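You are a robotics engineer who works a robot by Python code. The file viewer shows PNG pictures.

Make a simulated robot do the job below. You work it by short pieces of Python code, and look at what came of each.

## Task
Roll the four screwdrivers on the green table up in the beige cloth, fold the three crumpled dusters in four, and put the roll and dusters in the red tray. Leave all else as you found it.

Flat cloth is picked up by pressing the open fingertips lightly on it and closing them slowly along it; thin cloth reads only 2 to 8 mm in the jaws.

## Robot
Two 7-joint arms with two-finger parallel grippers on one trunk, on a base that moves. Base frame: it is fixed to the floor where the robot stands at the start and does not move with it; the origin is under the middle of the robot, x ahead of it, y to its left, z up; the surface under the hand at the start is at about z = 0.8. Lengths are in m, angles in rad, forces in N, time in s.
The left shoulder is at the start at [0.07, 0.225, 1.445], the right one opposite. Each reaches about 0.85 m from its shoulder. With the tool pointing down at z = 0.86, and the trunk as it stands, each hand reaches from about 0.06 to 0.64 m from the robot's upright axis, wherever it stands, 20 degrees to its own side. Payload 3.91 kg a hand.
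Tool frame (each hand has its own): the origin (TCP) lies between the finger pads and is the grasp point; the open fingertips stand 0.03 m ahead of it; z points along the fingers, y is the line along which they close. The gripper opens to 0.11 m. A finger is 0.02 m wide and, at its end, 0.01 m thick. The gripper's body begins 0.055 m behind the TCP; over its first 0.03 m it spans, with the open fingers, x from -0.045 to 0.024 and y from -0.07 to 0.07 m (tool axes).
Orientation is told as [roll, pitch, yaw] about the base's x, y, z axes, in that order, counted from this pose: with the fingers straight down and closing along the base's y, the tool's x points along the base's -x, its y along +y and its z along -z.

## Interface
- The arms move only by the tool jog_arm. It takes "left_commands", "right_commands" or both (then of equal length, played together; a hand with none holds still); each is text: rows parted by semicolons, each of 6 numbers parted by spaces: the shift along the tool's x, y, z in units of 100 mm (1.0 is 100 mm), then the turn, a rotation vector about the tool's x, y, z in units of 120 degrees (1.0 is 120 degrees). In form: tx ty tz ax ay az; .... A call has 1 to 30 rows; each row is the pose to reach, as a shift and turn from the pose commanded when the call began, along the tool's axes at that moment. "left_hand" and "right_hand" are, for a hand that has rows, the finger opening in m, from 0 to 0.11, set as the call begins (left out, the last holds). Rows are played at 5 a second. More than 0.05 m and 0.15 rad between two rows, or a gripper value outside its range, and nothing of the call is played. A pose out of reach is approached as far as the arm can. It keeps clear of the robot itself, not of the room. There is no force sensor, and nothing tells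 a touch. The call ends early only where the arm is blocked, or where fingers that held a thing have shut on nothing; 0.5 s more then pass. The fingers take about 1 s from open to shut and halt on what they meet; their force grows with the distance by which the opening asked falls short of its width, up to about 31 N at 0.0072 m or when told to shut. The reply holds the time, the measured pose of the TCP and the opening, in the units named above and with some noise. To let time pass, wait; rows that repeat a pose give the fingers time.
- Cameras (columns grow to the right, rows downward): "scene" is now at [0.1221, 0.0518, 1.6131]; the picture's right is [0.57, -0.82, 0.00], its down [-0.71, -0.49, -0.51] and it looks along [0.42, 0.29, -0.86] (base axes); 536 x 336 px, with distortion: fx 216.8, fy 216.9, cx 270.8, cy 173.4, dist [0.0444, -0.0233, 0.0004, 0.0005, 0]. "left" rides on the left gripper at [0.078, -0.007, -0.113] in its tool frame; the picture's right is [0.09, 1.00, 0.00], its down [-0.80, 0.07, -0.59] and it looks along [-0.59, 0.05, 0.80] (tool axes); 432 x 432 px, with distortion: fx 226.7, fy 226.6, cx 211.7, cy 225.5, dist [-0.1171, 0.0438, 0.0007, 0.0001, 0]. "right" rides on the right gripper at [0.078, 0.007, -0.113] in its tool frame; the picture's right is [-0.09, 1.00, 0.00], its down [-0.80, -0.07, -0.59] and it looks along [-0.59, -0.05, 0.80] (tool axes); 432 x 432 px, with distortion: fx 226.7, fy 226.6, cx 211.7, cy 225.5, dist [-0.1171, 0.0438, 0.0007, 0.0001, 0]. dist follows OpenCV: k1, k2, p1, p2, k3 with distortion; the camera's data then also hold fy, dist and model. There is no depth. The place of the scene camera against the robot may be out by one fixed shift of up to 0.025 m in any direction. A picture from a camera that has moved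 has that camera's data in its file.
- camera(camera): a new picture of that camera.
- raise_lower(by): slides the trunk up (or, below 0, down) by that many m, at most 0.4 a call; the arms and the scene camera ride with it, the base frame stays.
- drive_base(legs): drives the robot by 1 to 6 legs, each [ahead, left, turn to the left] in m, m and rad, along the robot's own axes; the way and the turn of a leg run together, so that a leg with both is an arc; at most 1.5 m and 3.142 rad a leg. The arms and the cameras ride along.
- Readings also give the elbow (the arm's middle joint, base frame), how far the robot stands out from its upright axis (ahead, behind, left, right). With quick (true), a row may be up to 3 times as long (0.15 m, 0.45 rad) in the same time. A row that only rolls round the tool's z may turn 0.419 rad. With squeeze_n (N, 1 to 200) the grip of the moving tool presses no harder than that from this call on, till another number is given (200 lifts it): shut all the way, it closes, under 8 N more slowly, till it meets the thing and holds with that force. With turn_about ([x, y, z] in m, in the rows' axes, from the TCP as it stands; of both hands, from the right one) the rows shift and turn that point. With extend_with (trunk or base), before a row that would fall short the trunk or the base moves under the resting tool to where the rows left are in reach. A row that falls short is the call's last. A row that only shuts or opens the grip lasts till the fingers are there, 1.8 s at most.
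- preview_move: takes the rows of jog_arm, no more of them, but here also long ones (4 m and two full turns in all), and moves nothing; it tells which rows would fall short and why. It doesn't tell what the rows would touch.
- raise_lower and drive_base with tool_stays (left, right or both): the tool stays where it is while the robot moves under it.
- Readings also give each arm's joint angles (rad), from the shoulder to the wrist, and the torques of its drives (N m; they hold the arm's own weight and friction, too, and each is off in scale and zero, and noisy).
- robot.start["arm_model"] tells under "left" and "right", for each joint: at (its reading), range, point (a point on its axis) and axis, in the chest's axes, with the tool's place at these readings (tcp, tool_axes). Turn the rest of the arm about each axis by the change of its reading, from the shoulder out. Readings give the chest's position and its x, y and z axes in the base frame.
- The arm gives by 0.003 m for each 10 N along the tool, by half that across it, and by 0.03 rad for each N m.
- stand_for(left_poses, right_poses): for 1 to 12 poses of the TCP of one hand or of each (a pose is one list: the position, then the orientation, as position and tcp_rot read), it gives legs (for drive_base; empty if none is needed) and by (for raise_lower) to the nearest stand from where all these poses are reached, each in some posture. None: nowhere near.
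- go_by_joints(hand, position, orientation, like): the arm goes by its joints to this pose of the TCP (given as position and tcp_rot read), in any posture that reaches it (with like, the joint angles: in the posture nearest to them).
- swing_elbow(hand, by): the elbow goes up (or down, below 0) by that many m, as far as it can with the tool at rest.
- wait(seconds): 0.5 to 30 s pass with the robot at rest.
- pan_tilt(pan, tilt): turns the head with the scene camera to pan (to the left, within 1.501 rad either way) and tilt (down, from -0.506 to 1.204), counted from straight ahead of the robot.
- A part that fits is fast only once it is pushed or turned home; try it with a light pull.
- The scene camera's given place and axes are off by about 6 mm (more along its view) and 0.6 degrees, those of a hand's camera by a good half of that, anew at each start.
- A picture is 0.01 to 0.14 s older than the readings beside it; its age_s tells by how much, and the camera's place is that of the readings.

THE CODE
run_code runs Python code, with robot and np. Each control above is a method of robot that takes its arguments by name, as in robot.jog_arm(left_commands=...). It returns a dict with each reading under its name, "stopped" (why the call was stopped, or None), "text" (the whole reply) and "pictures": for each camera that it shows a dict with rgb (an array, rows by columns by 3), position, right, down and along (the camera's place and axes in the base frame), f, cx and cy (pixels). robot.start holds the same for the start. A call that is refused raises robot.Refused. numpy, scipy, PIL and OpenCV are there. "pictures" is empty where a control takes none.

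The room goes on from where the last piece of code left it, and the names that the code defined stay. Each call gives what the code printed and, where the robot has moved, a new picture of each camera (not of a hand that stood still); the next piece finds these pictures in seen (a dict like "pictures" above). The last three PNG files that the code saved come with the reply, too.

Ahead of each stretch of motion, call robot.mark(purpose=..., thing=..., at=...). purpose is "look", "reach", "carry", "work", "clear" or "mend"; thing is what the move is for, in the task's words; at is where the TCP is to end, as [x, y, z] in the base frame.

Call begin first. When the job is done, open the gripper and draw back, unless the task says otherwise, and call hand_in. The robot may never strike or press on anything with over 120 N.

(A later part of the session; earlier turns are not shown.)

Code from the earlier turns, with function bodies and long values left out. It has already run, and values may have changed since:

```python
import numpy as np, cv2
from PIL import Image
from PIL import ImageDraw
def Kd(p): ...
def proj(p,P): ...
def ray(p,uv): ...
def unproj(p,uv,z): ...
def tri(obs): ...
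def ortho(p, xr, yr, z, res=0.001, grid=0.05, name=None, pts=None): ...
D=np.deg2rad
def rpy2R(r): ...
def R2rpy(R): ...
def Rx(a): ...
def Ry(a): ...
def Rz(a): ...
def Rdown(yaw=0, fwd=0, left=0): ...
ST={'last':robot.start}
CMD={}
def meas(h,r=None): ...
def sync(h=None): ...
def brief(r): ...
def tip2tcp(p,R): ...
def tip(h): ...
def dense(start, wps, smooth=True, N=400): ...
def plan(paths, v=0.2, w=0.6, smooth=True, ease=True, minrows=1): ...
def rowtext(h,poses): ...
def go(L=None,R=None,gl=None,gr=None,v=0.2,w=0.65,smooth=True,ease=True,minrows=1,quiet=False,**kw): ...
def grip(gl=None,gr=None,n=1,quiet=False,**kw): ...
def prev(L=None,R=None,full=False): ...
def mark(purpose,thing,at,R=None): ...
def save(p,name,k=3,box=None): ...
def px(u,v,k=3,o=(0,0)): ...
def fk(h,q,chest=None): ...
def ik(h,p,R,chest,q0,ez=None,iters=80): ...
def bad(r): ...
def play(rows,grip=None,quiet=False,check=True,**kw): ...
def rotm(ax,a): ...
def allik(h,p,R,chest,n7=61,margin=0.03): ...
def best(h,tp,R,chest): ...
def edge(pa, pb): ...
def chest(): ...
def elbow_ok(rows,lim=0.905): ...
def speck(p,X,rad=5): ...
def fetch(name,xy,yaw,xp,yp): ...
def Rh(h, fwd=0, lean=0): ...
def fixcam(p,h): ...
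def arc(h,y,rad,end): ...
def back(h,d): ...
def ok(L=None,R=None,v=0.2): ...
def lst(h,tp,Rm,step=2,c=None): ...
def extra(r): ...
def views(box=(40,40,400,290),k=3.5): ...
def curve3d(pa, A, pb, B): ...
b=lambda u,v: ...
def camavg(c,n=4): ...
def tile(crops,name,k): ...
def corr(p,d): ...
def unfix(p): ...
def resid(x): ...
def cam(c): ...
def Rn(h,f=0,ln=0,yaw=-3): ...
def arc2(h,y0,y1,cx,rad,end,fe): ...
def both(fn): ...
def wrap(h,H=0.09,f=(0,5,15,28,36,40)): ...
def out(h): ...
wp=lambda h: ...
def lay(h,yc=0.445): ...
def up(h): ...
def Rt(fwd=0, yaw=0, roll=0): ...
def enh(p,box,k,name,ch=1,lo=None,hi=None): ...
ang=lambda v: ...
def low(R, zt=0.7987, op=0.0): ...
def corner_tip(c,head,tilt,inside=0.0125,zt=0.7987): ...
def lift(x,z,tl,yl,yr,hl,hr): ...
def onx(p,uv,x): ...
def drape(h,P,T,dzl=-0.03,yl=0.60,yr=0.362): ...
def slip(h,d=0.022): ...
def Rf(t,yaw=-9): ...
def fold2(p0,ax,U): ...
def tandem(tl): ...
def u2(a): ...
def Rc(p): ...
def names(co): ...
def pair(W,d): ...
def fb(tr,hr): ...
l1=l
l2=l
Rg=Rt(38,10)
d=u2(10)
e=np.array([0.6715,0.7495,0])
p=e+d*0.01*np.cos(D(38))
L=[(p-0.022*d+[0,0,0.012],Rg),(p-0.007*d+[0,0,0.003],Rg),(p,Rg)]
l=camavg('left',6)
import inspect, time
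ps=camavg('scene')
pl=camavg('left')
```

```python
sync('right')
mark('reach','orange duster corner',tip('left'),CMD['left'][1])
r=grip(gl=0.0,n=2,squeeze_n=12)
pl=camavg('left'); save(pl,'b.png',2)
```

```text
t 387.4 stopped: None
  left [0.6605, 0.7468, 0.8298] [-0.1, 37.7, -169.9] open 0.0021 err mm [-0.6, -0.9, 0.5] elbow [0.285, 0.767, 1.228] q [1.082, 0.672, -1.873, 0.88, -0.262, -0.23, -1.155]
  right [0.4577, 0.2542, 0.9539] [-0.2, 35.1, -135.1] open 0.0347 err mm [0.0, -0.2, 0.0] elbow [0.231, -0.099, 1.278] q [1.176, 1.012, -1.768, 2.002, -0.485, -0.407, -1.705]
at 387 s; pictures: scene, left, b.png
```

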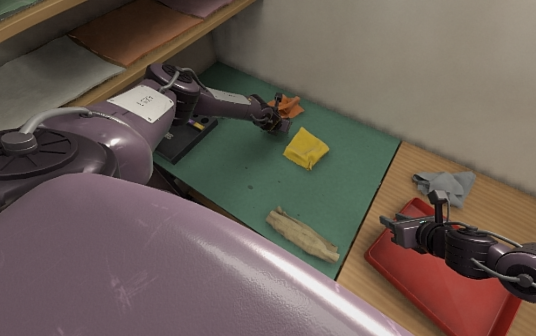

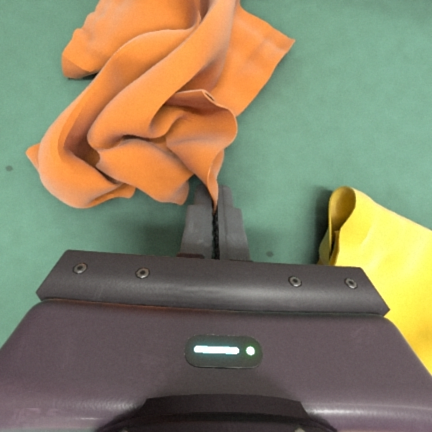

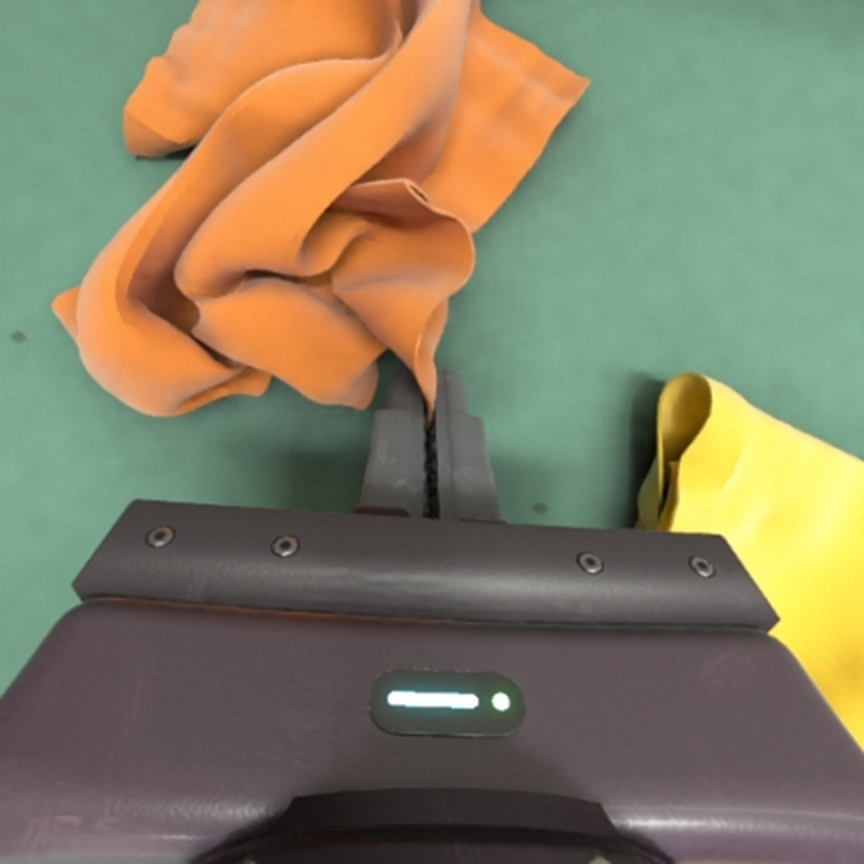

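```python
W=[((0.635,0.775,0.89),Rt(42,8)),((0.58,0.785,1.05),Rt(55,0)),((0.55,0.76,1.17),Rt(65,-8)),((0.53,0.68,1.225),Rt(70,-20))]
print(ok(L=W))
rows=plan({'left':W})['left']
print(elbow_ok(rows[::3]))
for p,Rm in W: print(best('left',np.array(p),Rm,chest()), best('left',np.array(p),Rm,chest()+[0,0,0.09]))
```

```text
OK
0.8879144547572475
m1.14 z1.24 m1.03 z1.29
m0.64 z1.14 m0.80 z1.27
m0.37 z1.47 m0.50 z1.52
m0.22 z1.51 m0.33 z1.58
at 387 s; pictures: scene
```

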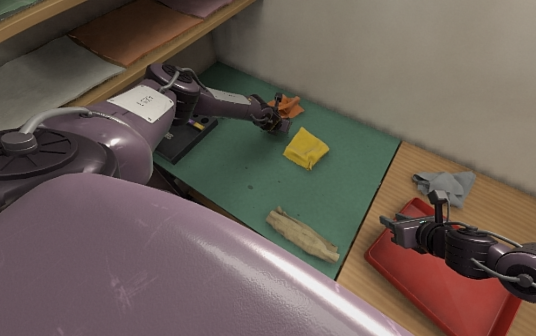

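```python
W=[((0.635,0.775,0.89),Rt(42,8)),((0.58,0.785,1.03),Rt(55,0)),((0.545,0.74,1.135),Rt(68,-12))]
print(ok(L=W), elbow_ok(plan({'left':W})['left'][::2]))
mark('work','orange duster',W[-1][0],W[-1][1])
r=go(L=W,gl=0.0,v=0.16,squeeze_n=22)
if r['left_opening']>0.0008:
    mark('work','orange duster',np.array(W[-1][0])+[0,0,0.09],W[-1][1])
    r=robot.raise_lower(by=0.09); ST['last']=r; sync(); brief(r); print(chest())
ps=camavg('scene'); save(ps,'a.png',2.5); pr=camavg('right'); save(pr,'b.png',2)
```

```text
OK 0.8882382684337395
t 391.0 stopped: None
  left [0.5171, 0.7446, 1.1463] [-0.2, 67.8, 168.1] open 0.0021 err mm [-0.7, -1.2, 0.1] elbow [0.024, 0.892, 1.349] q [1.442, 1.785, -1.855, 2.152, 0.003, -0.187, -1.714]
  right [0.4578, 0.2553, 0.954] [-0.2, 35.1, -135.0] open 0.0347 err mm [0.1, 0.9, 0.1] elbow [0.232, -0.099, 1.278] q [1.182, 1.009, -1.772, 1.998, -0.485, -0.403, -1.702]
t 392.8 stopped: None
  left [0.5179, 0.7451, 1.2347] [-0.1, 67.7, 168.2] open 0.0021 err mm [0.0, 0.0, 0.0] elbow [0.025, 0.892, 1.439] q [1.435, 1.782, -1.852, 2.149, 0.007, -0.185, -1.714]
  right [0.4585, 0.256, 1.0431] [-0.2, 35.0, -135.1] open 0.0347 err mm [0.0, 0.0, 0.0] elbow [0.235, -0.098, 1.37] q [1.203, 1.004, -1.798, 1.997, -0.478, -0.401, -1.693]
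[0.0047 0.3709 1.4382]
at 393 s; pictures: scene, right, left, a.png, b.png
```

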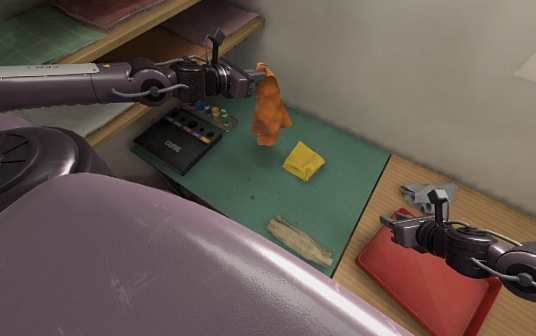

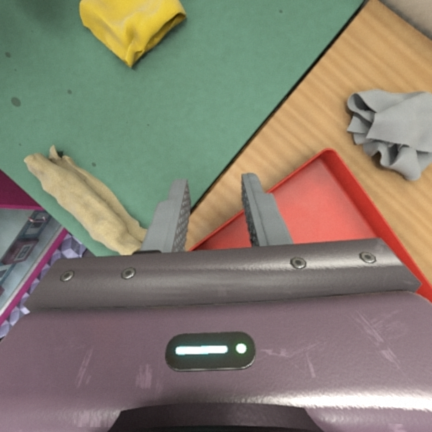

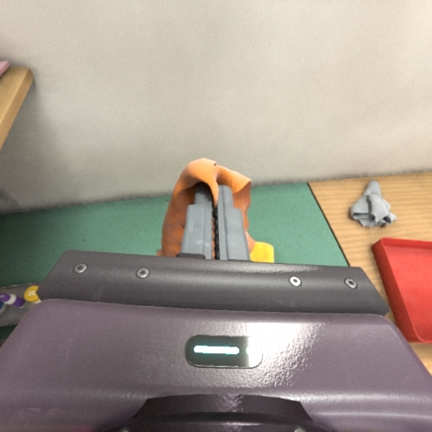

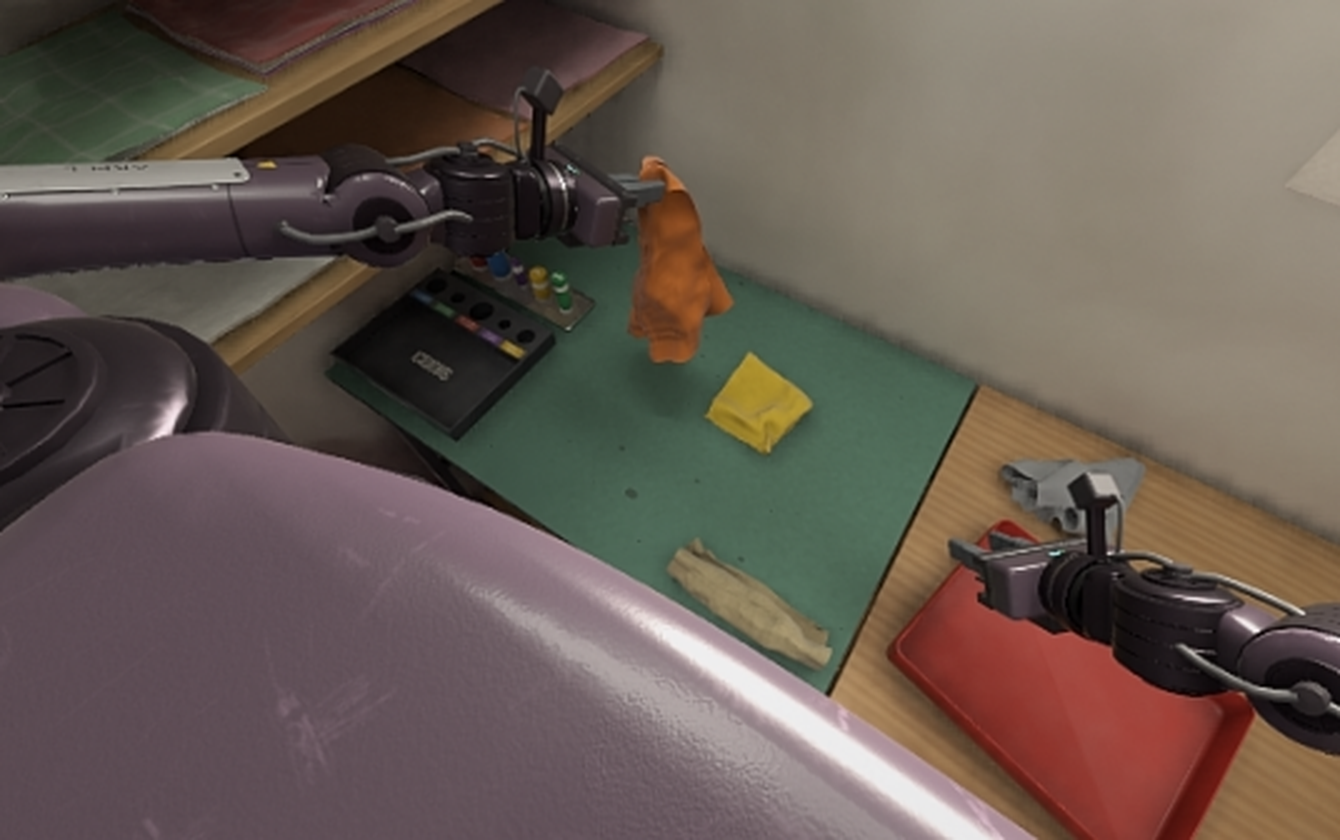

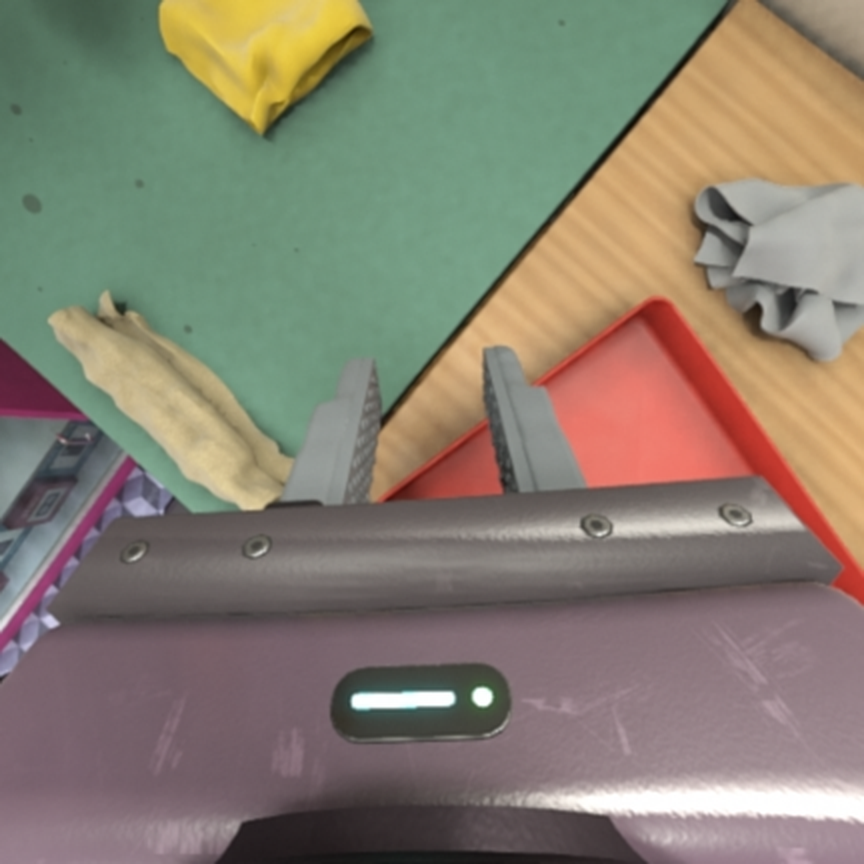

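```python
ps=camavg('scene',8); ps_h1=ps
enh(ps,(235,55,315,155),10,'a.png')
print(proj(ps,[tip('left')]))
for z in (1.1,1.05,1.0,0.95,0.9,0.85): print(z,unproj(ps,[px(732,305,2.5),px(630,330,2.5),px(690,360,2.5),px(652,360,2.5)],z).round(3).tolist())
```

```text
[[262.98312059  77.57934779]]
1.1 [[0.56, 0.641, 1.1], [0.454, 0.721, 1.1], [0.458, 0.635, 1.1], [0.433, 0.672, 1.1]]
1.05 [[0.603, 0.663, 1.05], [0.487, 0.751, 1.05], [0.491, 0.657, 1.05], [0.463, 0.697, 1.05]]
1.0 [[0.647, 0.685, 1.0], [0.52, 0.781, 1.0], [0.524, 0.678, 1.0], [0.494, 0.722, 1.0]]
0.95 [[0.69, 0.707, 0.95], [0.553, 0.811, 0.95], [0.558, 0.7, 0.95], [0.524, 0.747, 0.95]]
0.9 [[0.733, 0.729, 0.9], [0.585, 0.841, 0.9], [0.591, 0.721, 0.9], [0.555, 0.772, 0.9]]
0.85 [[0.776, 0.751, 0.85], [0.618, 0.871, 0.85], [0.624, 0.742, 0.85], [0.586, 0.797, 0.85]]
at 395 s; pictures: a.png
```

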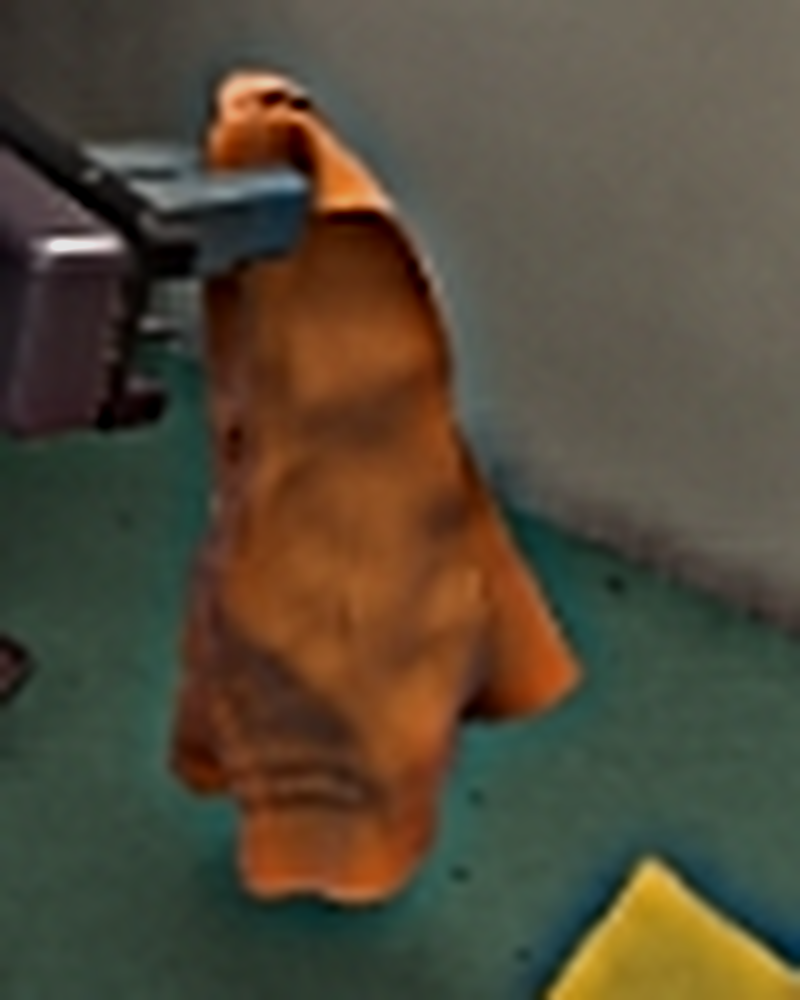

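```python
c=chest()
for tp in [(0.48,0.52,1.225),(0.52,0.52,1.225),(0.50,0.56,1.24),(0.52,0.56,1.26)]:
    print('L',tp,[ (t,h,best('left',np.array(tp),Rt(t,h),c)) for t,h in [(68,-25),(68,-40),(60,-40),(75,-40)]])
for tp in [(0.48,0.30,1.0),(0.55,0.41,1.0),(0.57,0.45,1.02),(0.53,0.43,1.03)]:
    print('R',tp,[ (t,h,best('right',np.array(tp),Rt(t,h),c)) for t,h in [(60,45),(75,45),(75,60),(75,75),(60,75),(60,90)]])
```

```text
L (0.48, 0.52, 1.225) [(68, -25, 'm0.05 z1.17'), (68, -40, 'm0.18 z1.19'), (60, -40, 'm0.16 z1.25'), (75, -40, 'm0.20 z1.19')]
L (0.52, 0.52, 1.225) [(68, -25, 'm0.20 z1.14'), (68, -40, 'm0.31 z1.19'), (60, -40, 'm0.29 z1.27'), (75, -40, 'm0.32 z1.19')]
L (0.5, 0.56, 1.24) [(68, -25, 'm0.10 z1.60'), (68, -40, 'm0.22 z1.55'), (60, -40, 'm0.25 z1.26'), (75, -40, 'm0.27 z1.57')]
L (0.52, 0.56, 1.26) [(68, -25, 'm0.16 z1.18'), (68, -40, 'm0.30 z1.22'), (60, -40, 'm0.28 z1.34'), (75, -40, 'm0.28 z1.54')]
R (0.48, 0.3, 1.0) [(60, 45, 'm0.65 z1.29'), (75, 45, 'm0.77 z1.28'), (75, 60, 'm0.77 z1.29'), (75, 75, 'm0.77 z1.30'), (60, 75, 'm0.68 z1.34'), (60, 90, 'm0.63 z1.34')]
R (0.55, 0.41, 1.0) [(60, 45, 'm0.92 z1.26'), (75, 45, 'm0.77 z1.23'), (75, 60, 'm0.77 z1.25'), (75, 75, 'm0.77 z1.26'), (60, 75, 'm0.77 z1.30'), (60, 90, 'm0.69 z1.32')]
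R (0.57, 0.45, 1.02) [(60, 45, 'm0.90 z1.26'), (75, 45, 'm0.79 z1.25'), (75, 60, 'm0.82 z1.26'), (75, 75, 'm0.79 z1.28'), (60, 75, 'm0.79 z1.31'), (60, 90, 'm0.72 z1.32')]
R (0.53, 0.43, 1.03) [(60, 45, 'm0.80 z1.27'), (75, 45, 'm0.77 z1.24'), (75, 60, 'm0.77 z1.25'), (75, 75, 'm0.77 z1.27'), (60, 75, 'm0.77 z1.30'), (60, 90, 'm0.75 z1.33')]
at 395 s; pictures: none, as the robot has not moved
```

```python
WL=[((0.535,0.56,1.235),Rt(68,-40))]
WR=[((0.49,0.30,1.01),Rt(72,60))]
print(ok(L=WL,R=WR), elbow_ok(plan({'left':WL})['left'][::2]))
mark('reach','orange duster second corner',WR[-1][0],WR[-1][1])
r=go(L=WL,R=WR,gr=0.045,v=0.14)
ps=camavg('scene',6); save(ps,'a.png',2.5); pr=camavg('right'); save(pr,'b.png',2)
```

```text
OK 0.8942640700440472
t 396.8 stopped: None
  left [0.5122, 0.5763, 1.2477] [0.2, 68.1, 140.2] open 0.0021 err mm [-1.5, -1.6, 1.5] elbow [0.098, 0.894, 1.43] q [1.393, 1.538, -1.742, 2.201, -0.103, -0.017, -1.789]
  right [0.4748, 0.274, 1.0201] [0.2, 71.7, -119.7] open 0.0446 err mm [-0.9, -1.3, 0.8] elbow [0.211, -0.091, 1.316] q [0.88, 0.969, -1.841, 1.66, 0.326, 0.281, -2.168]
at 397 s; pictures: scene, right, left, a.png, b.png
```

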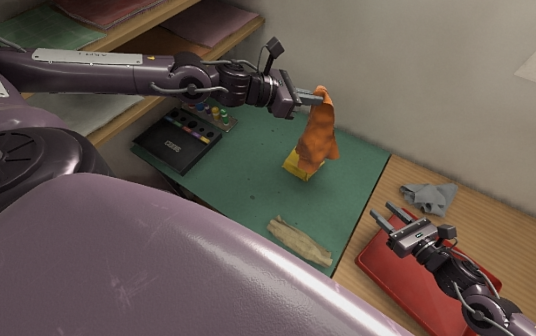

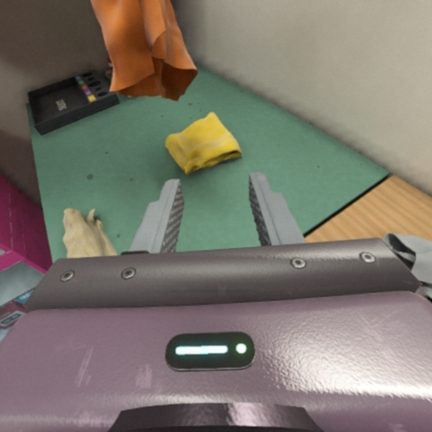

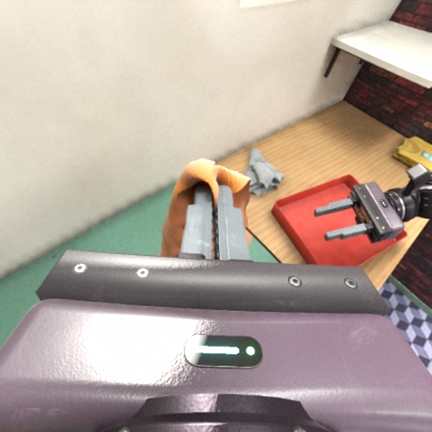

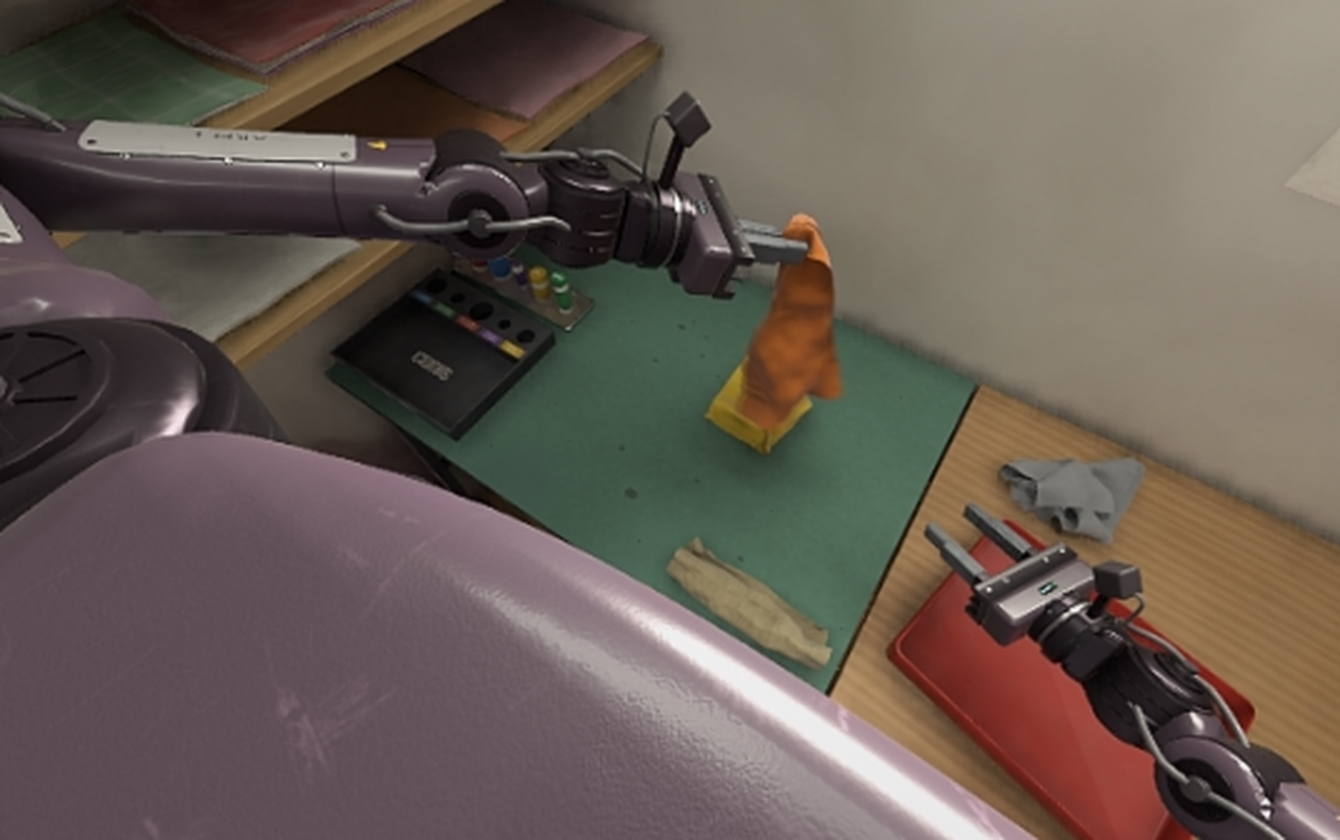

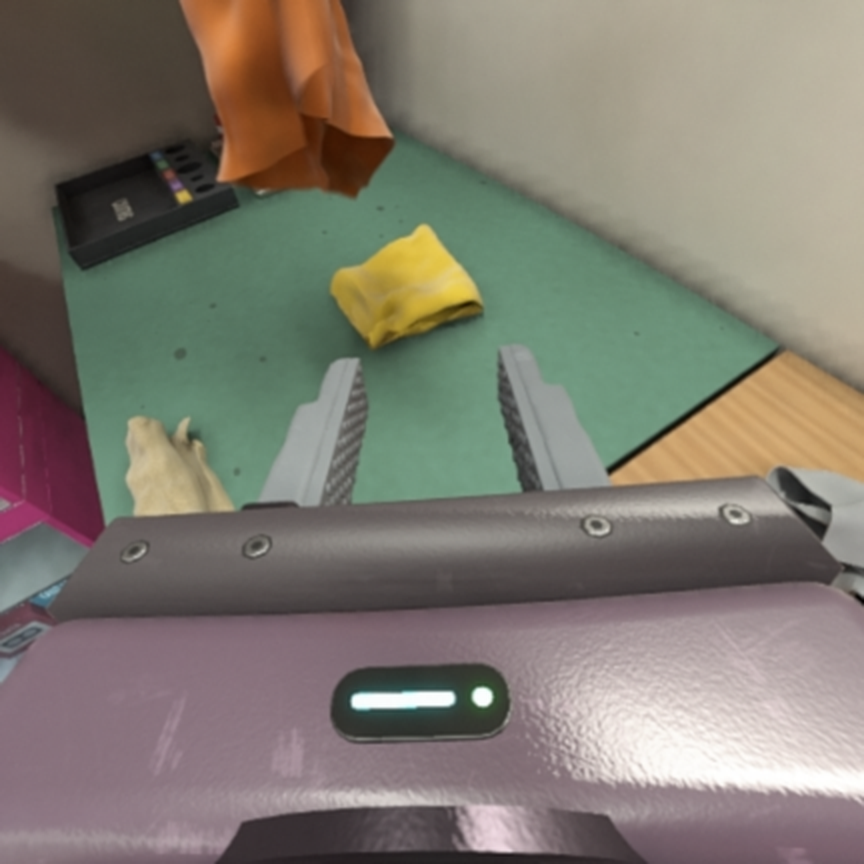

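```python
time.sleep(2.0)
ps=camavg('scene',6); pr=camavg('right',6); ps_h2=ps; pr_h2=pr
enh(ps,(280,80,360,185),9,'a.png'); enh(pr,(80,0,220,115),8,'b.png')
```

```text
at 400 s; pictures: a.png, b.png
```

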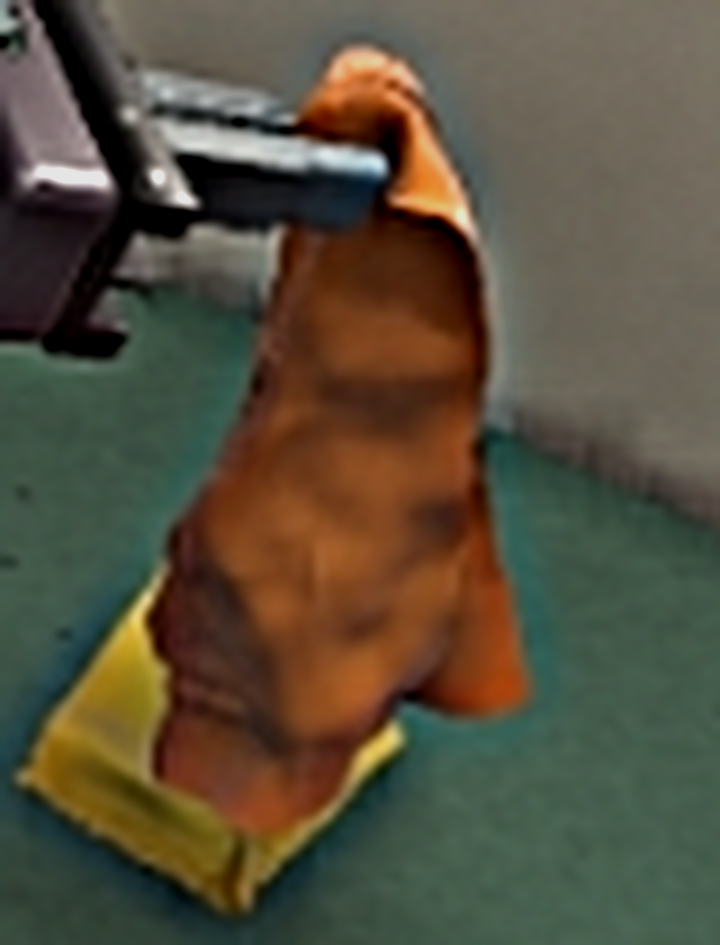

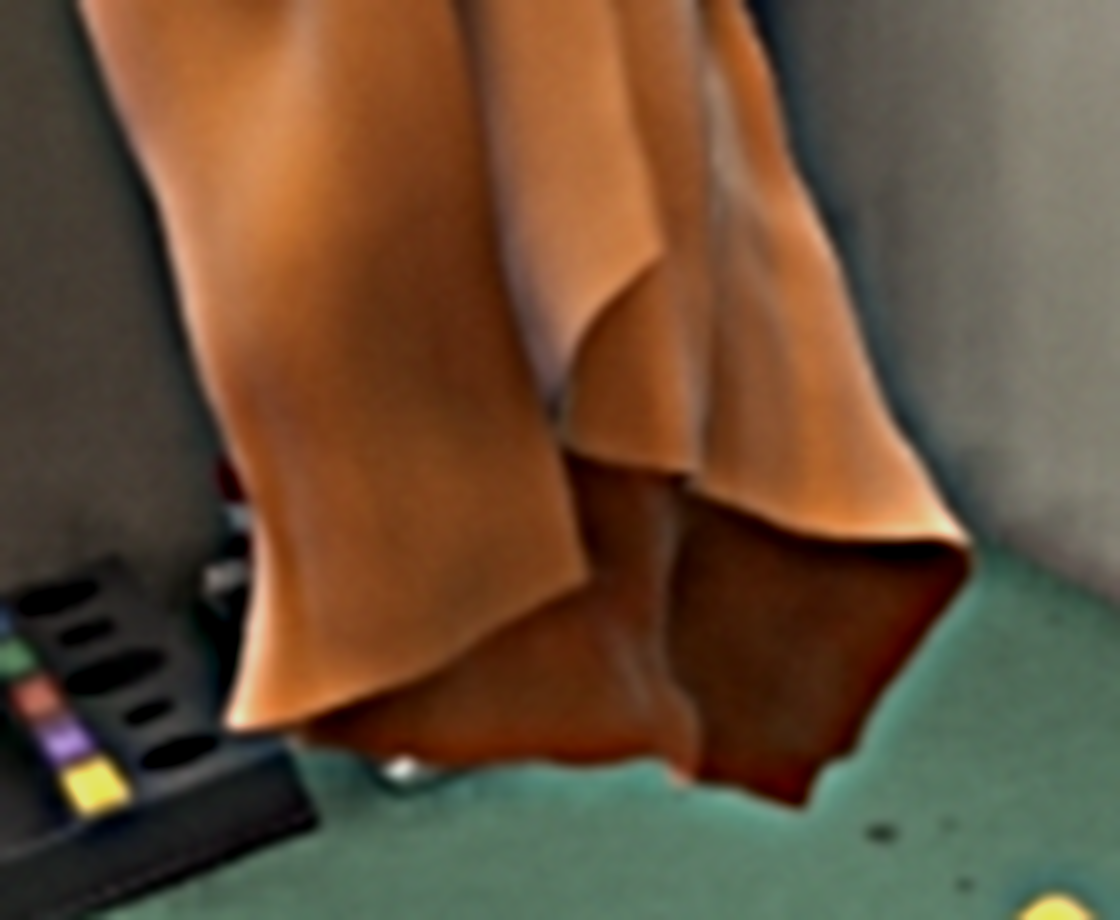

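```python
A_r=px(662,255,8,(80,0)); B_r=px(587,578,8,(80,0)); F_r=px(968,545,8,(80,0)); G_r=px(230,725,8,(80,0)); Z_r=px(805,805,8,(80,0))
print('A',tri([(ps,px(530,700,9,(280,80))),(pr,A_r)]))
print('F',tri([(ps,px(530,700,9,(280,80))),(pr,F_r)]))
im=Image.open('a.png').convert('RGB'); d=ImageDraw.Draw(im)
for nm,uv,col in [('A',A_r,'red'),('B',B_r,'cyan'),('F',F_r,'white'),('G',G_r,'lime'),('Z',Z_r,'magenta')]:
    v=ray(pr,uv)[0]
    P=np.array([pr['position']+v*t for t in np.arange(0.3,0.56,0.02)])
    q=(proj(ps,P)-[280,80]+0.5)*9
    d.line([tuple(x) for x in q],fill=col)
    for x,t in zip(q,np.arange(0.3,0.56,0.02)): d.text(tuple(x),'%s%.2f'%(nm,t),fill=col)
    print(nm,[(round(t,2),p.round(3).tolist(),round(np.linalg.norm(p-tip('left')),3)) for t,p in list(zip(np.arange(0.3,0.56,0.02),P))[1:9:2]])
im.save('c.png')
```

```text
A (array([0.53975222, 0.46551747, 1.06807283]), [np.float64(0.0034), np.float64(0.0034)])
F (array([0.57761177, 0.469286  , 1.02281328]), [np.float64(0.0014), np.float64(0.0014)])
A [(np.float64(0.32), [0.548, 0.497, 1.06], np.float64(0.187)), (np.float64(0.36), [0.562, 0.534, 1.052], np.float64(0.187)), (np.float64(0.4), [0.576, 0.57, 1.044], np.float64(0.196)), (np.float64(0.44), [0.589, 0.607, 1.036], np.float64(0.211))]
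B [(np.float64(0.32), [0.526, 0.495, 1.025], np.float64(0.22)), (np.float64(0.36), [0.537, 0.531, 1.013], np.float64(0.224)), (np.float64(0.4), [0.548, 0.568, 1.001], np.float64(0.235)), (np.float64(0.44), [0.558, 0.604, 0.988], np.float64(0.252))]
F [(np.float64(0.32), [0.578, 0.473, 1.021], np.float64(0.235)), (np.float64(0.36), [0.595, 0.506, 1.008], np.float64(0.241)), (np.float64(0.4), [0.613, 0.54, 0.996], np.float64(0.252)), (np.float64(0.44), [0.63, 0.574, 0.983], np.float64(0.27))]
G [(np.float64(0.32), [0.47, 0.504, 1.019], np.float64(0.233)), (np.float64(0.36), [0.474, 0.541, 1.006], np.float64(0.238)), (np.float64(0.4), [0.478, 0.579, 0.993], np.float64(0.249)), (np.float64(0.44), [0.482, 0.617, 0.98], np.float64(0.267))]
Z [(np.float64(0.32), [0.545, 0.475, 0.991], np.float64(0.259)), (np.float64(0.36), [0.559, 0.509, 0.974], np.float64(0.267)), (np.float64(0.4), [0.572, 0.543, 0.958], np.float64(0.28)), (np.float64(0.44), [0.585, 0.577, 0.942], np.float64(0.298))]
at 400 s; pictures: c.png
```

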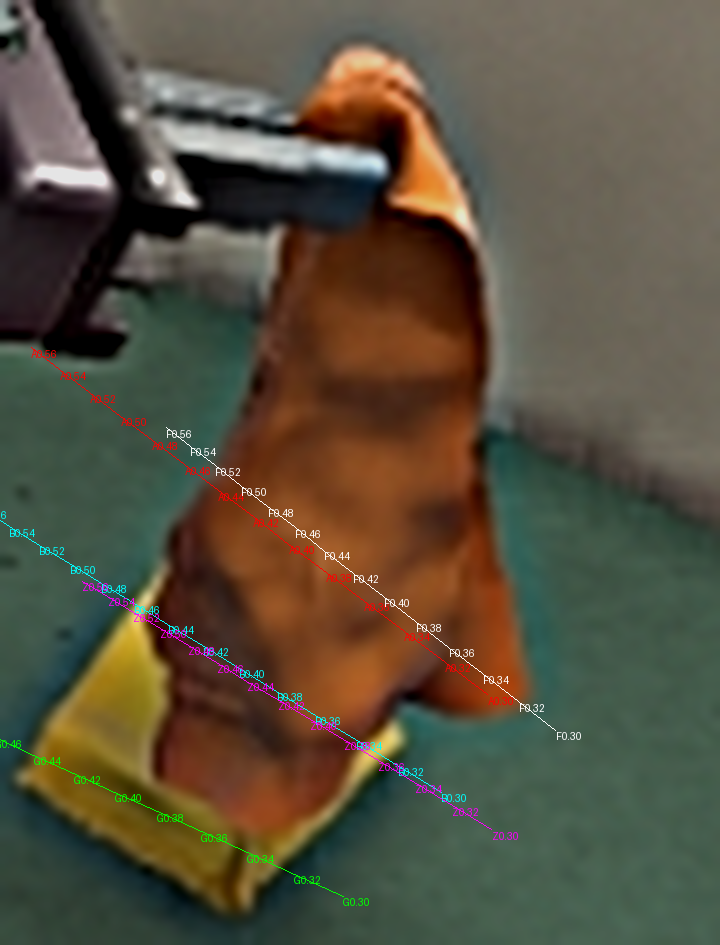

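```python
WL=[((0.515,0.40,1.20),Rt(66,-42)),((0.50,0.345,1.115),Rt(62,-44)),((0.49,0.44,0.995),Rt(56,-46)),((0.475,0.54,0.905),Rt(50,-48)),((0.465,0.615,0.86),Rt(46,-50))]
WR=[((0.43,0.19,1.0),Rt(50,45)),((0.41,0.16,0.99),Rt(35,38)),((0.42,0.19,0.985),Rt(28,35)),((0.44,0.25,0.97),Rt(22,32)),((0.46,0.30,0.95),Rt(18,30))]
print(ok(L=WL,R=WR), elbow_ok(plan({'left':WL})['left'][::2]))
for p,Rm in WL: print(best('left',np.array(p),Rm,chest()))
for p,Rm in WR: print(best('right',np.array(p),Rm,chest()))
for tp in [(0.5,0.38,0.805),(0.5,0.42,0.805),(0.53,0.42,0.805)]:
    print('R',tp,[ (t,h,best('right',np.array(tp),Rt(t,h),chest())) for t,h in [(0,0),(15,30),(30,40),(40,40),(30,80)]])
```

```text
OK 0.8886788643987387
m0.34 z1.14
m0.47 z1.38
m0.68 z1.32
m0.77 z1.30
m0.77 z1.30
m0.50 z1.30
m0.45 z1.23
m0.47 z1.23
m0.59 z1.34
m0.58 z1.37
R (0.5, 0.38, 0.805) [(0, 0, 'm0.23 z1.21'), (15, 30, 'm0.52 z1.22'), (30, 40, 'm0.70 z1.22'), (40, 40, 'm0.76 z1.19'), (30, 80, 'm0.59 z1.25')]
R (0.5, 0.42, 0.805) [(0, 0, 'm0.07 z1.24'), (15, 30, 'm0.39 z1.21'), (30, 40, 'm0.59 z1.20'), (40, 40, 'm0.65 z1.20'), (30, 80, 'm0.48 z1.25')]
R (0.53, 0.42, 0.805) [(0, 0, '   --   '), (15, 30, 'm0.28 z1.21'), (30, 40, 'm0.52 z1.21'), (40, 40, 'm0.59 z1.20'), (30, 80, 'm0.34 z1.26')]
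at 402 s; pictures: scene
```

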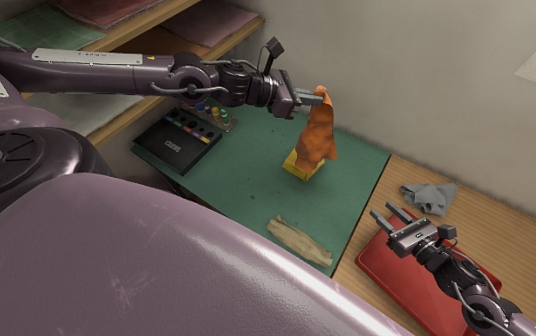

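```python
mark('work','orange duster',WL[-1][0],WL[-1][1])
r=go(L=WL,R=WR,gr=0.035,v=0.13)
ps=camavg('scene',6); save(ps,'a.png',2.5); pr=camavg('right'); save(pr,'b.png',2); pr_l1=pr; ps_l1=ps
pl=camavg('left'); save(pl,'c.png',2); pl_l1=pl
```

```text
t 407.2 stopped: None
  left [0.4518, 0.6313, 0.8814] [-0.4, 46.1, 129.7] open 0.0021 err mm [0.7, -0.2, 0.6] elbow [0.21, 0.835, 1.325] q [0.944, 0.981, -2.115, 1.386, 0.26, 0.199, -2.026]
  right [0.4511, 0.2945, 0.979] [0.3, 18.2, -149.9] open 0.0347 err mm [-0.9, -0.9, 0.5] elbow [0.297, -0.015, 1.324] q [1.11, 0.627, -1.707, 1.733, -0.887, -0.578, -1.201]
at 407 s; pictures: scene, right, left, a.png, b.png, c.png
```

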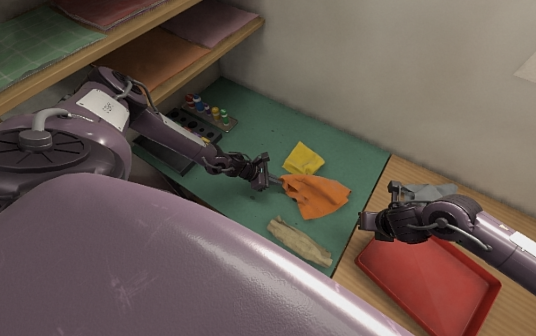

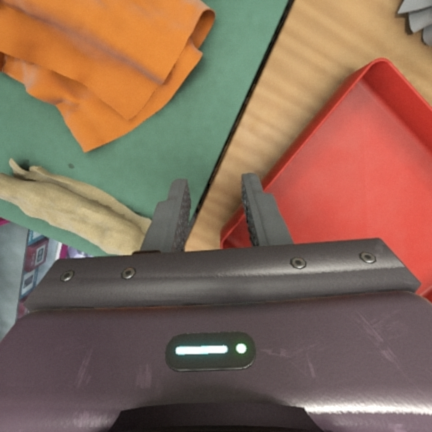

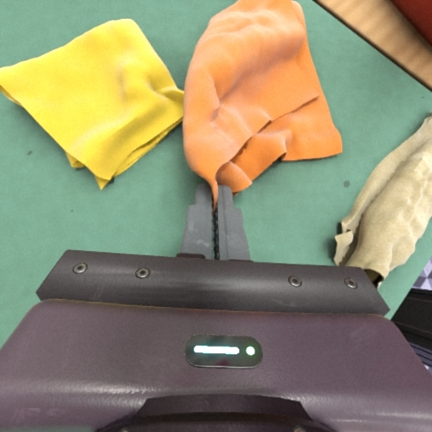

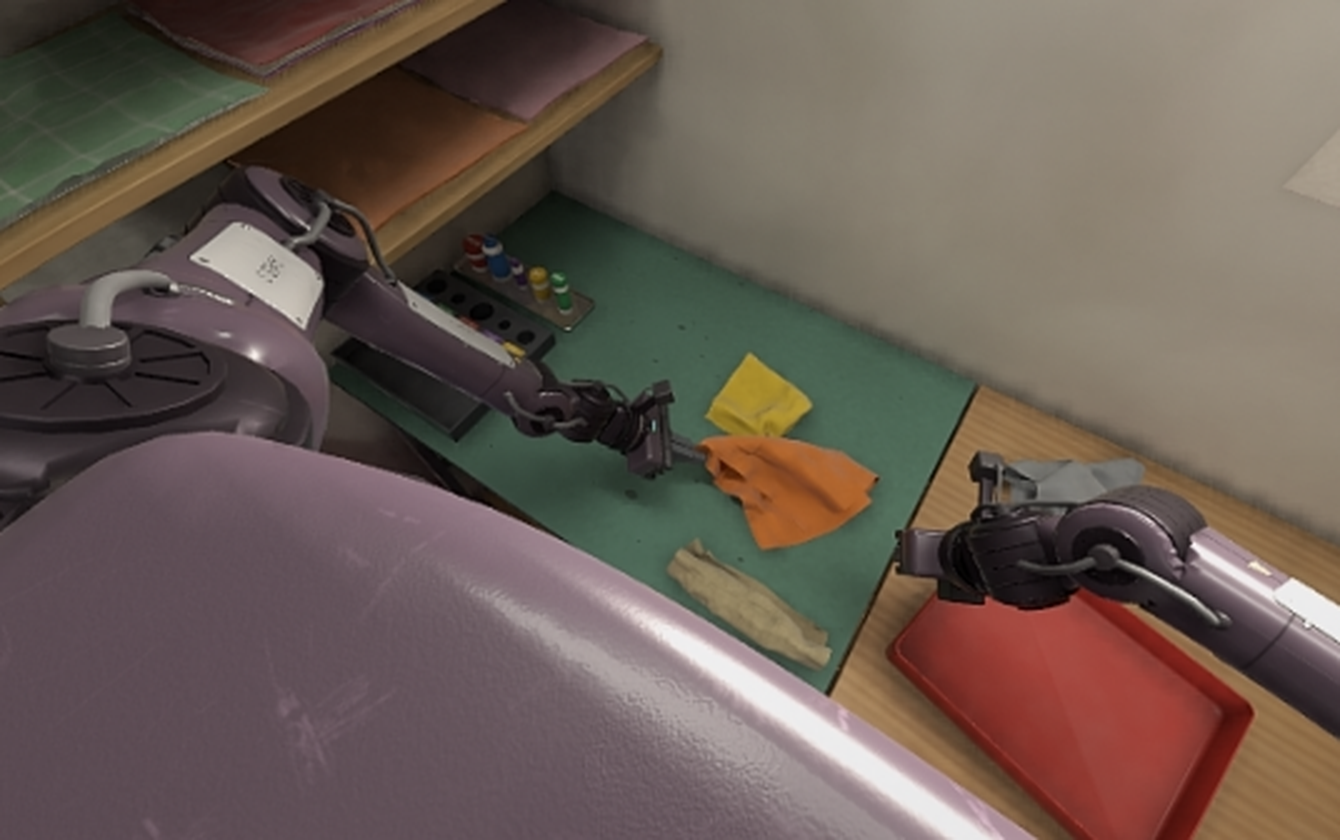

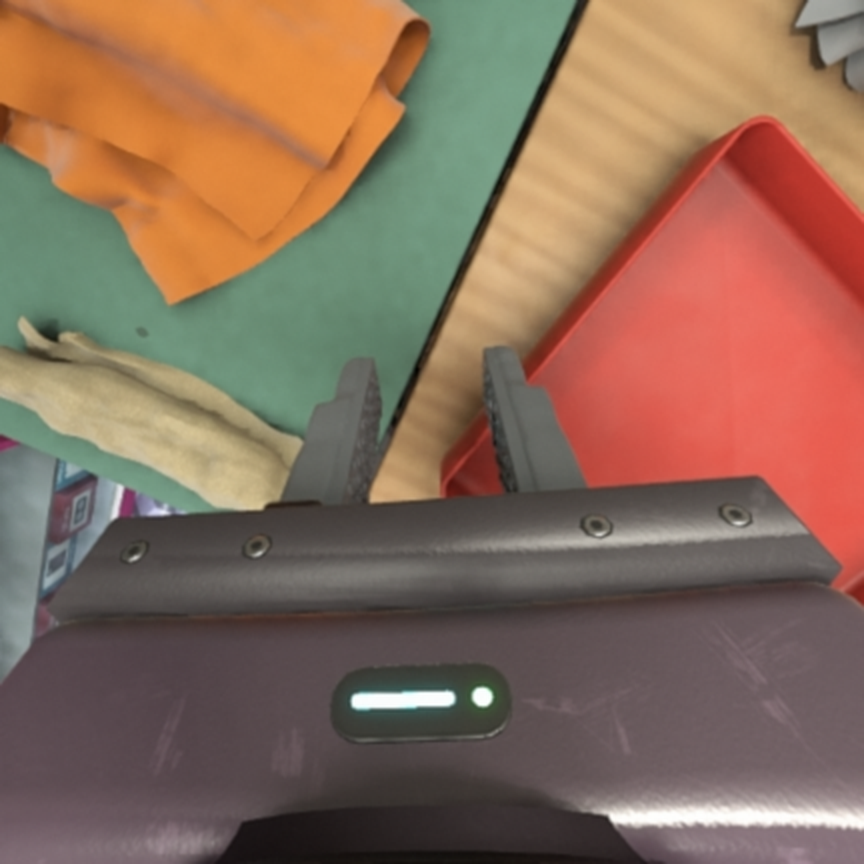

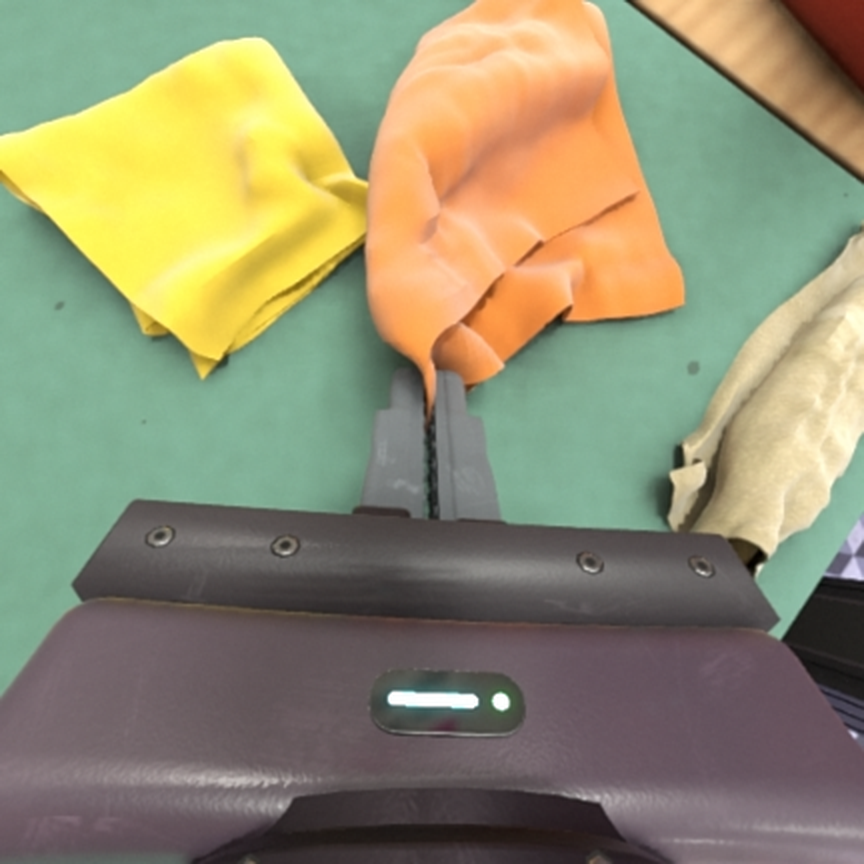

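```python
pr=pr_l1; pl=pl_l1
print('bot',tri([(pr,px(170,304,2)),(pl,px(685,305,2))]))
print('top',tri([(pr,px(255,238,2)),(pl,px(638,192,2))]))
print('k1',tri([(pr,px(113,211,2)),(pl,px(565,320,2))]))
print(unproj(pr,[px(170,304,2),px(405,108,2),px(430,30,2),px(113,211,2),px(255,238,2),px(260,265,2)],0.802).round(3))
enh(pr,(0,0,230,165),5,'a.png'); enh(pl,(170,0,360,215),5,'b.png'); enh(ps_l1,(270,160,365,230),11,'c.png')
```

```text
bot (array([0.41000433, 0.46663462, 0.80910506]), [np.float64(0.0007), np.float64(0.0007)])
top (array([0.47106855, 0.42774423, 0.80771416]), [np.float64(0.0003), np.float64(0.0003)])
k1 (array([0.45024426, 0.52044568, 0.80584673]), [np.float64(0.0003), np.float64(0.0003)])
[[0.409 0.47  0.802]
 [0.577 0.374 0.802]
 [0.618 0.377 0.802]
 [0.45  0.523 0.802]
 [0.471 0.43  0.802]
 [0.457 0.421 0.802]]
at 407 s; pictures: a.png, b.png, c.png
```

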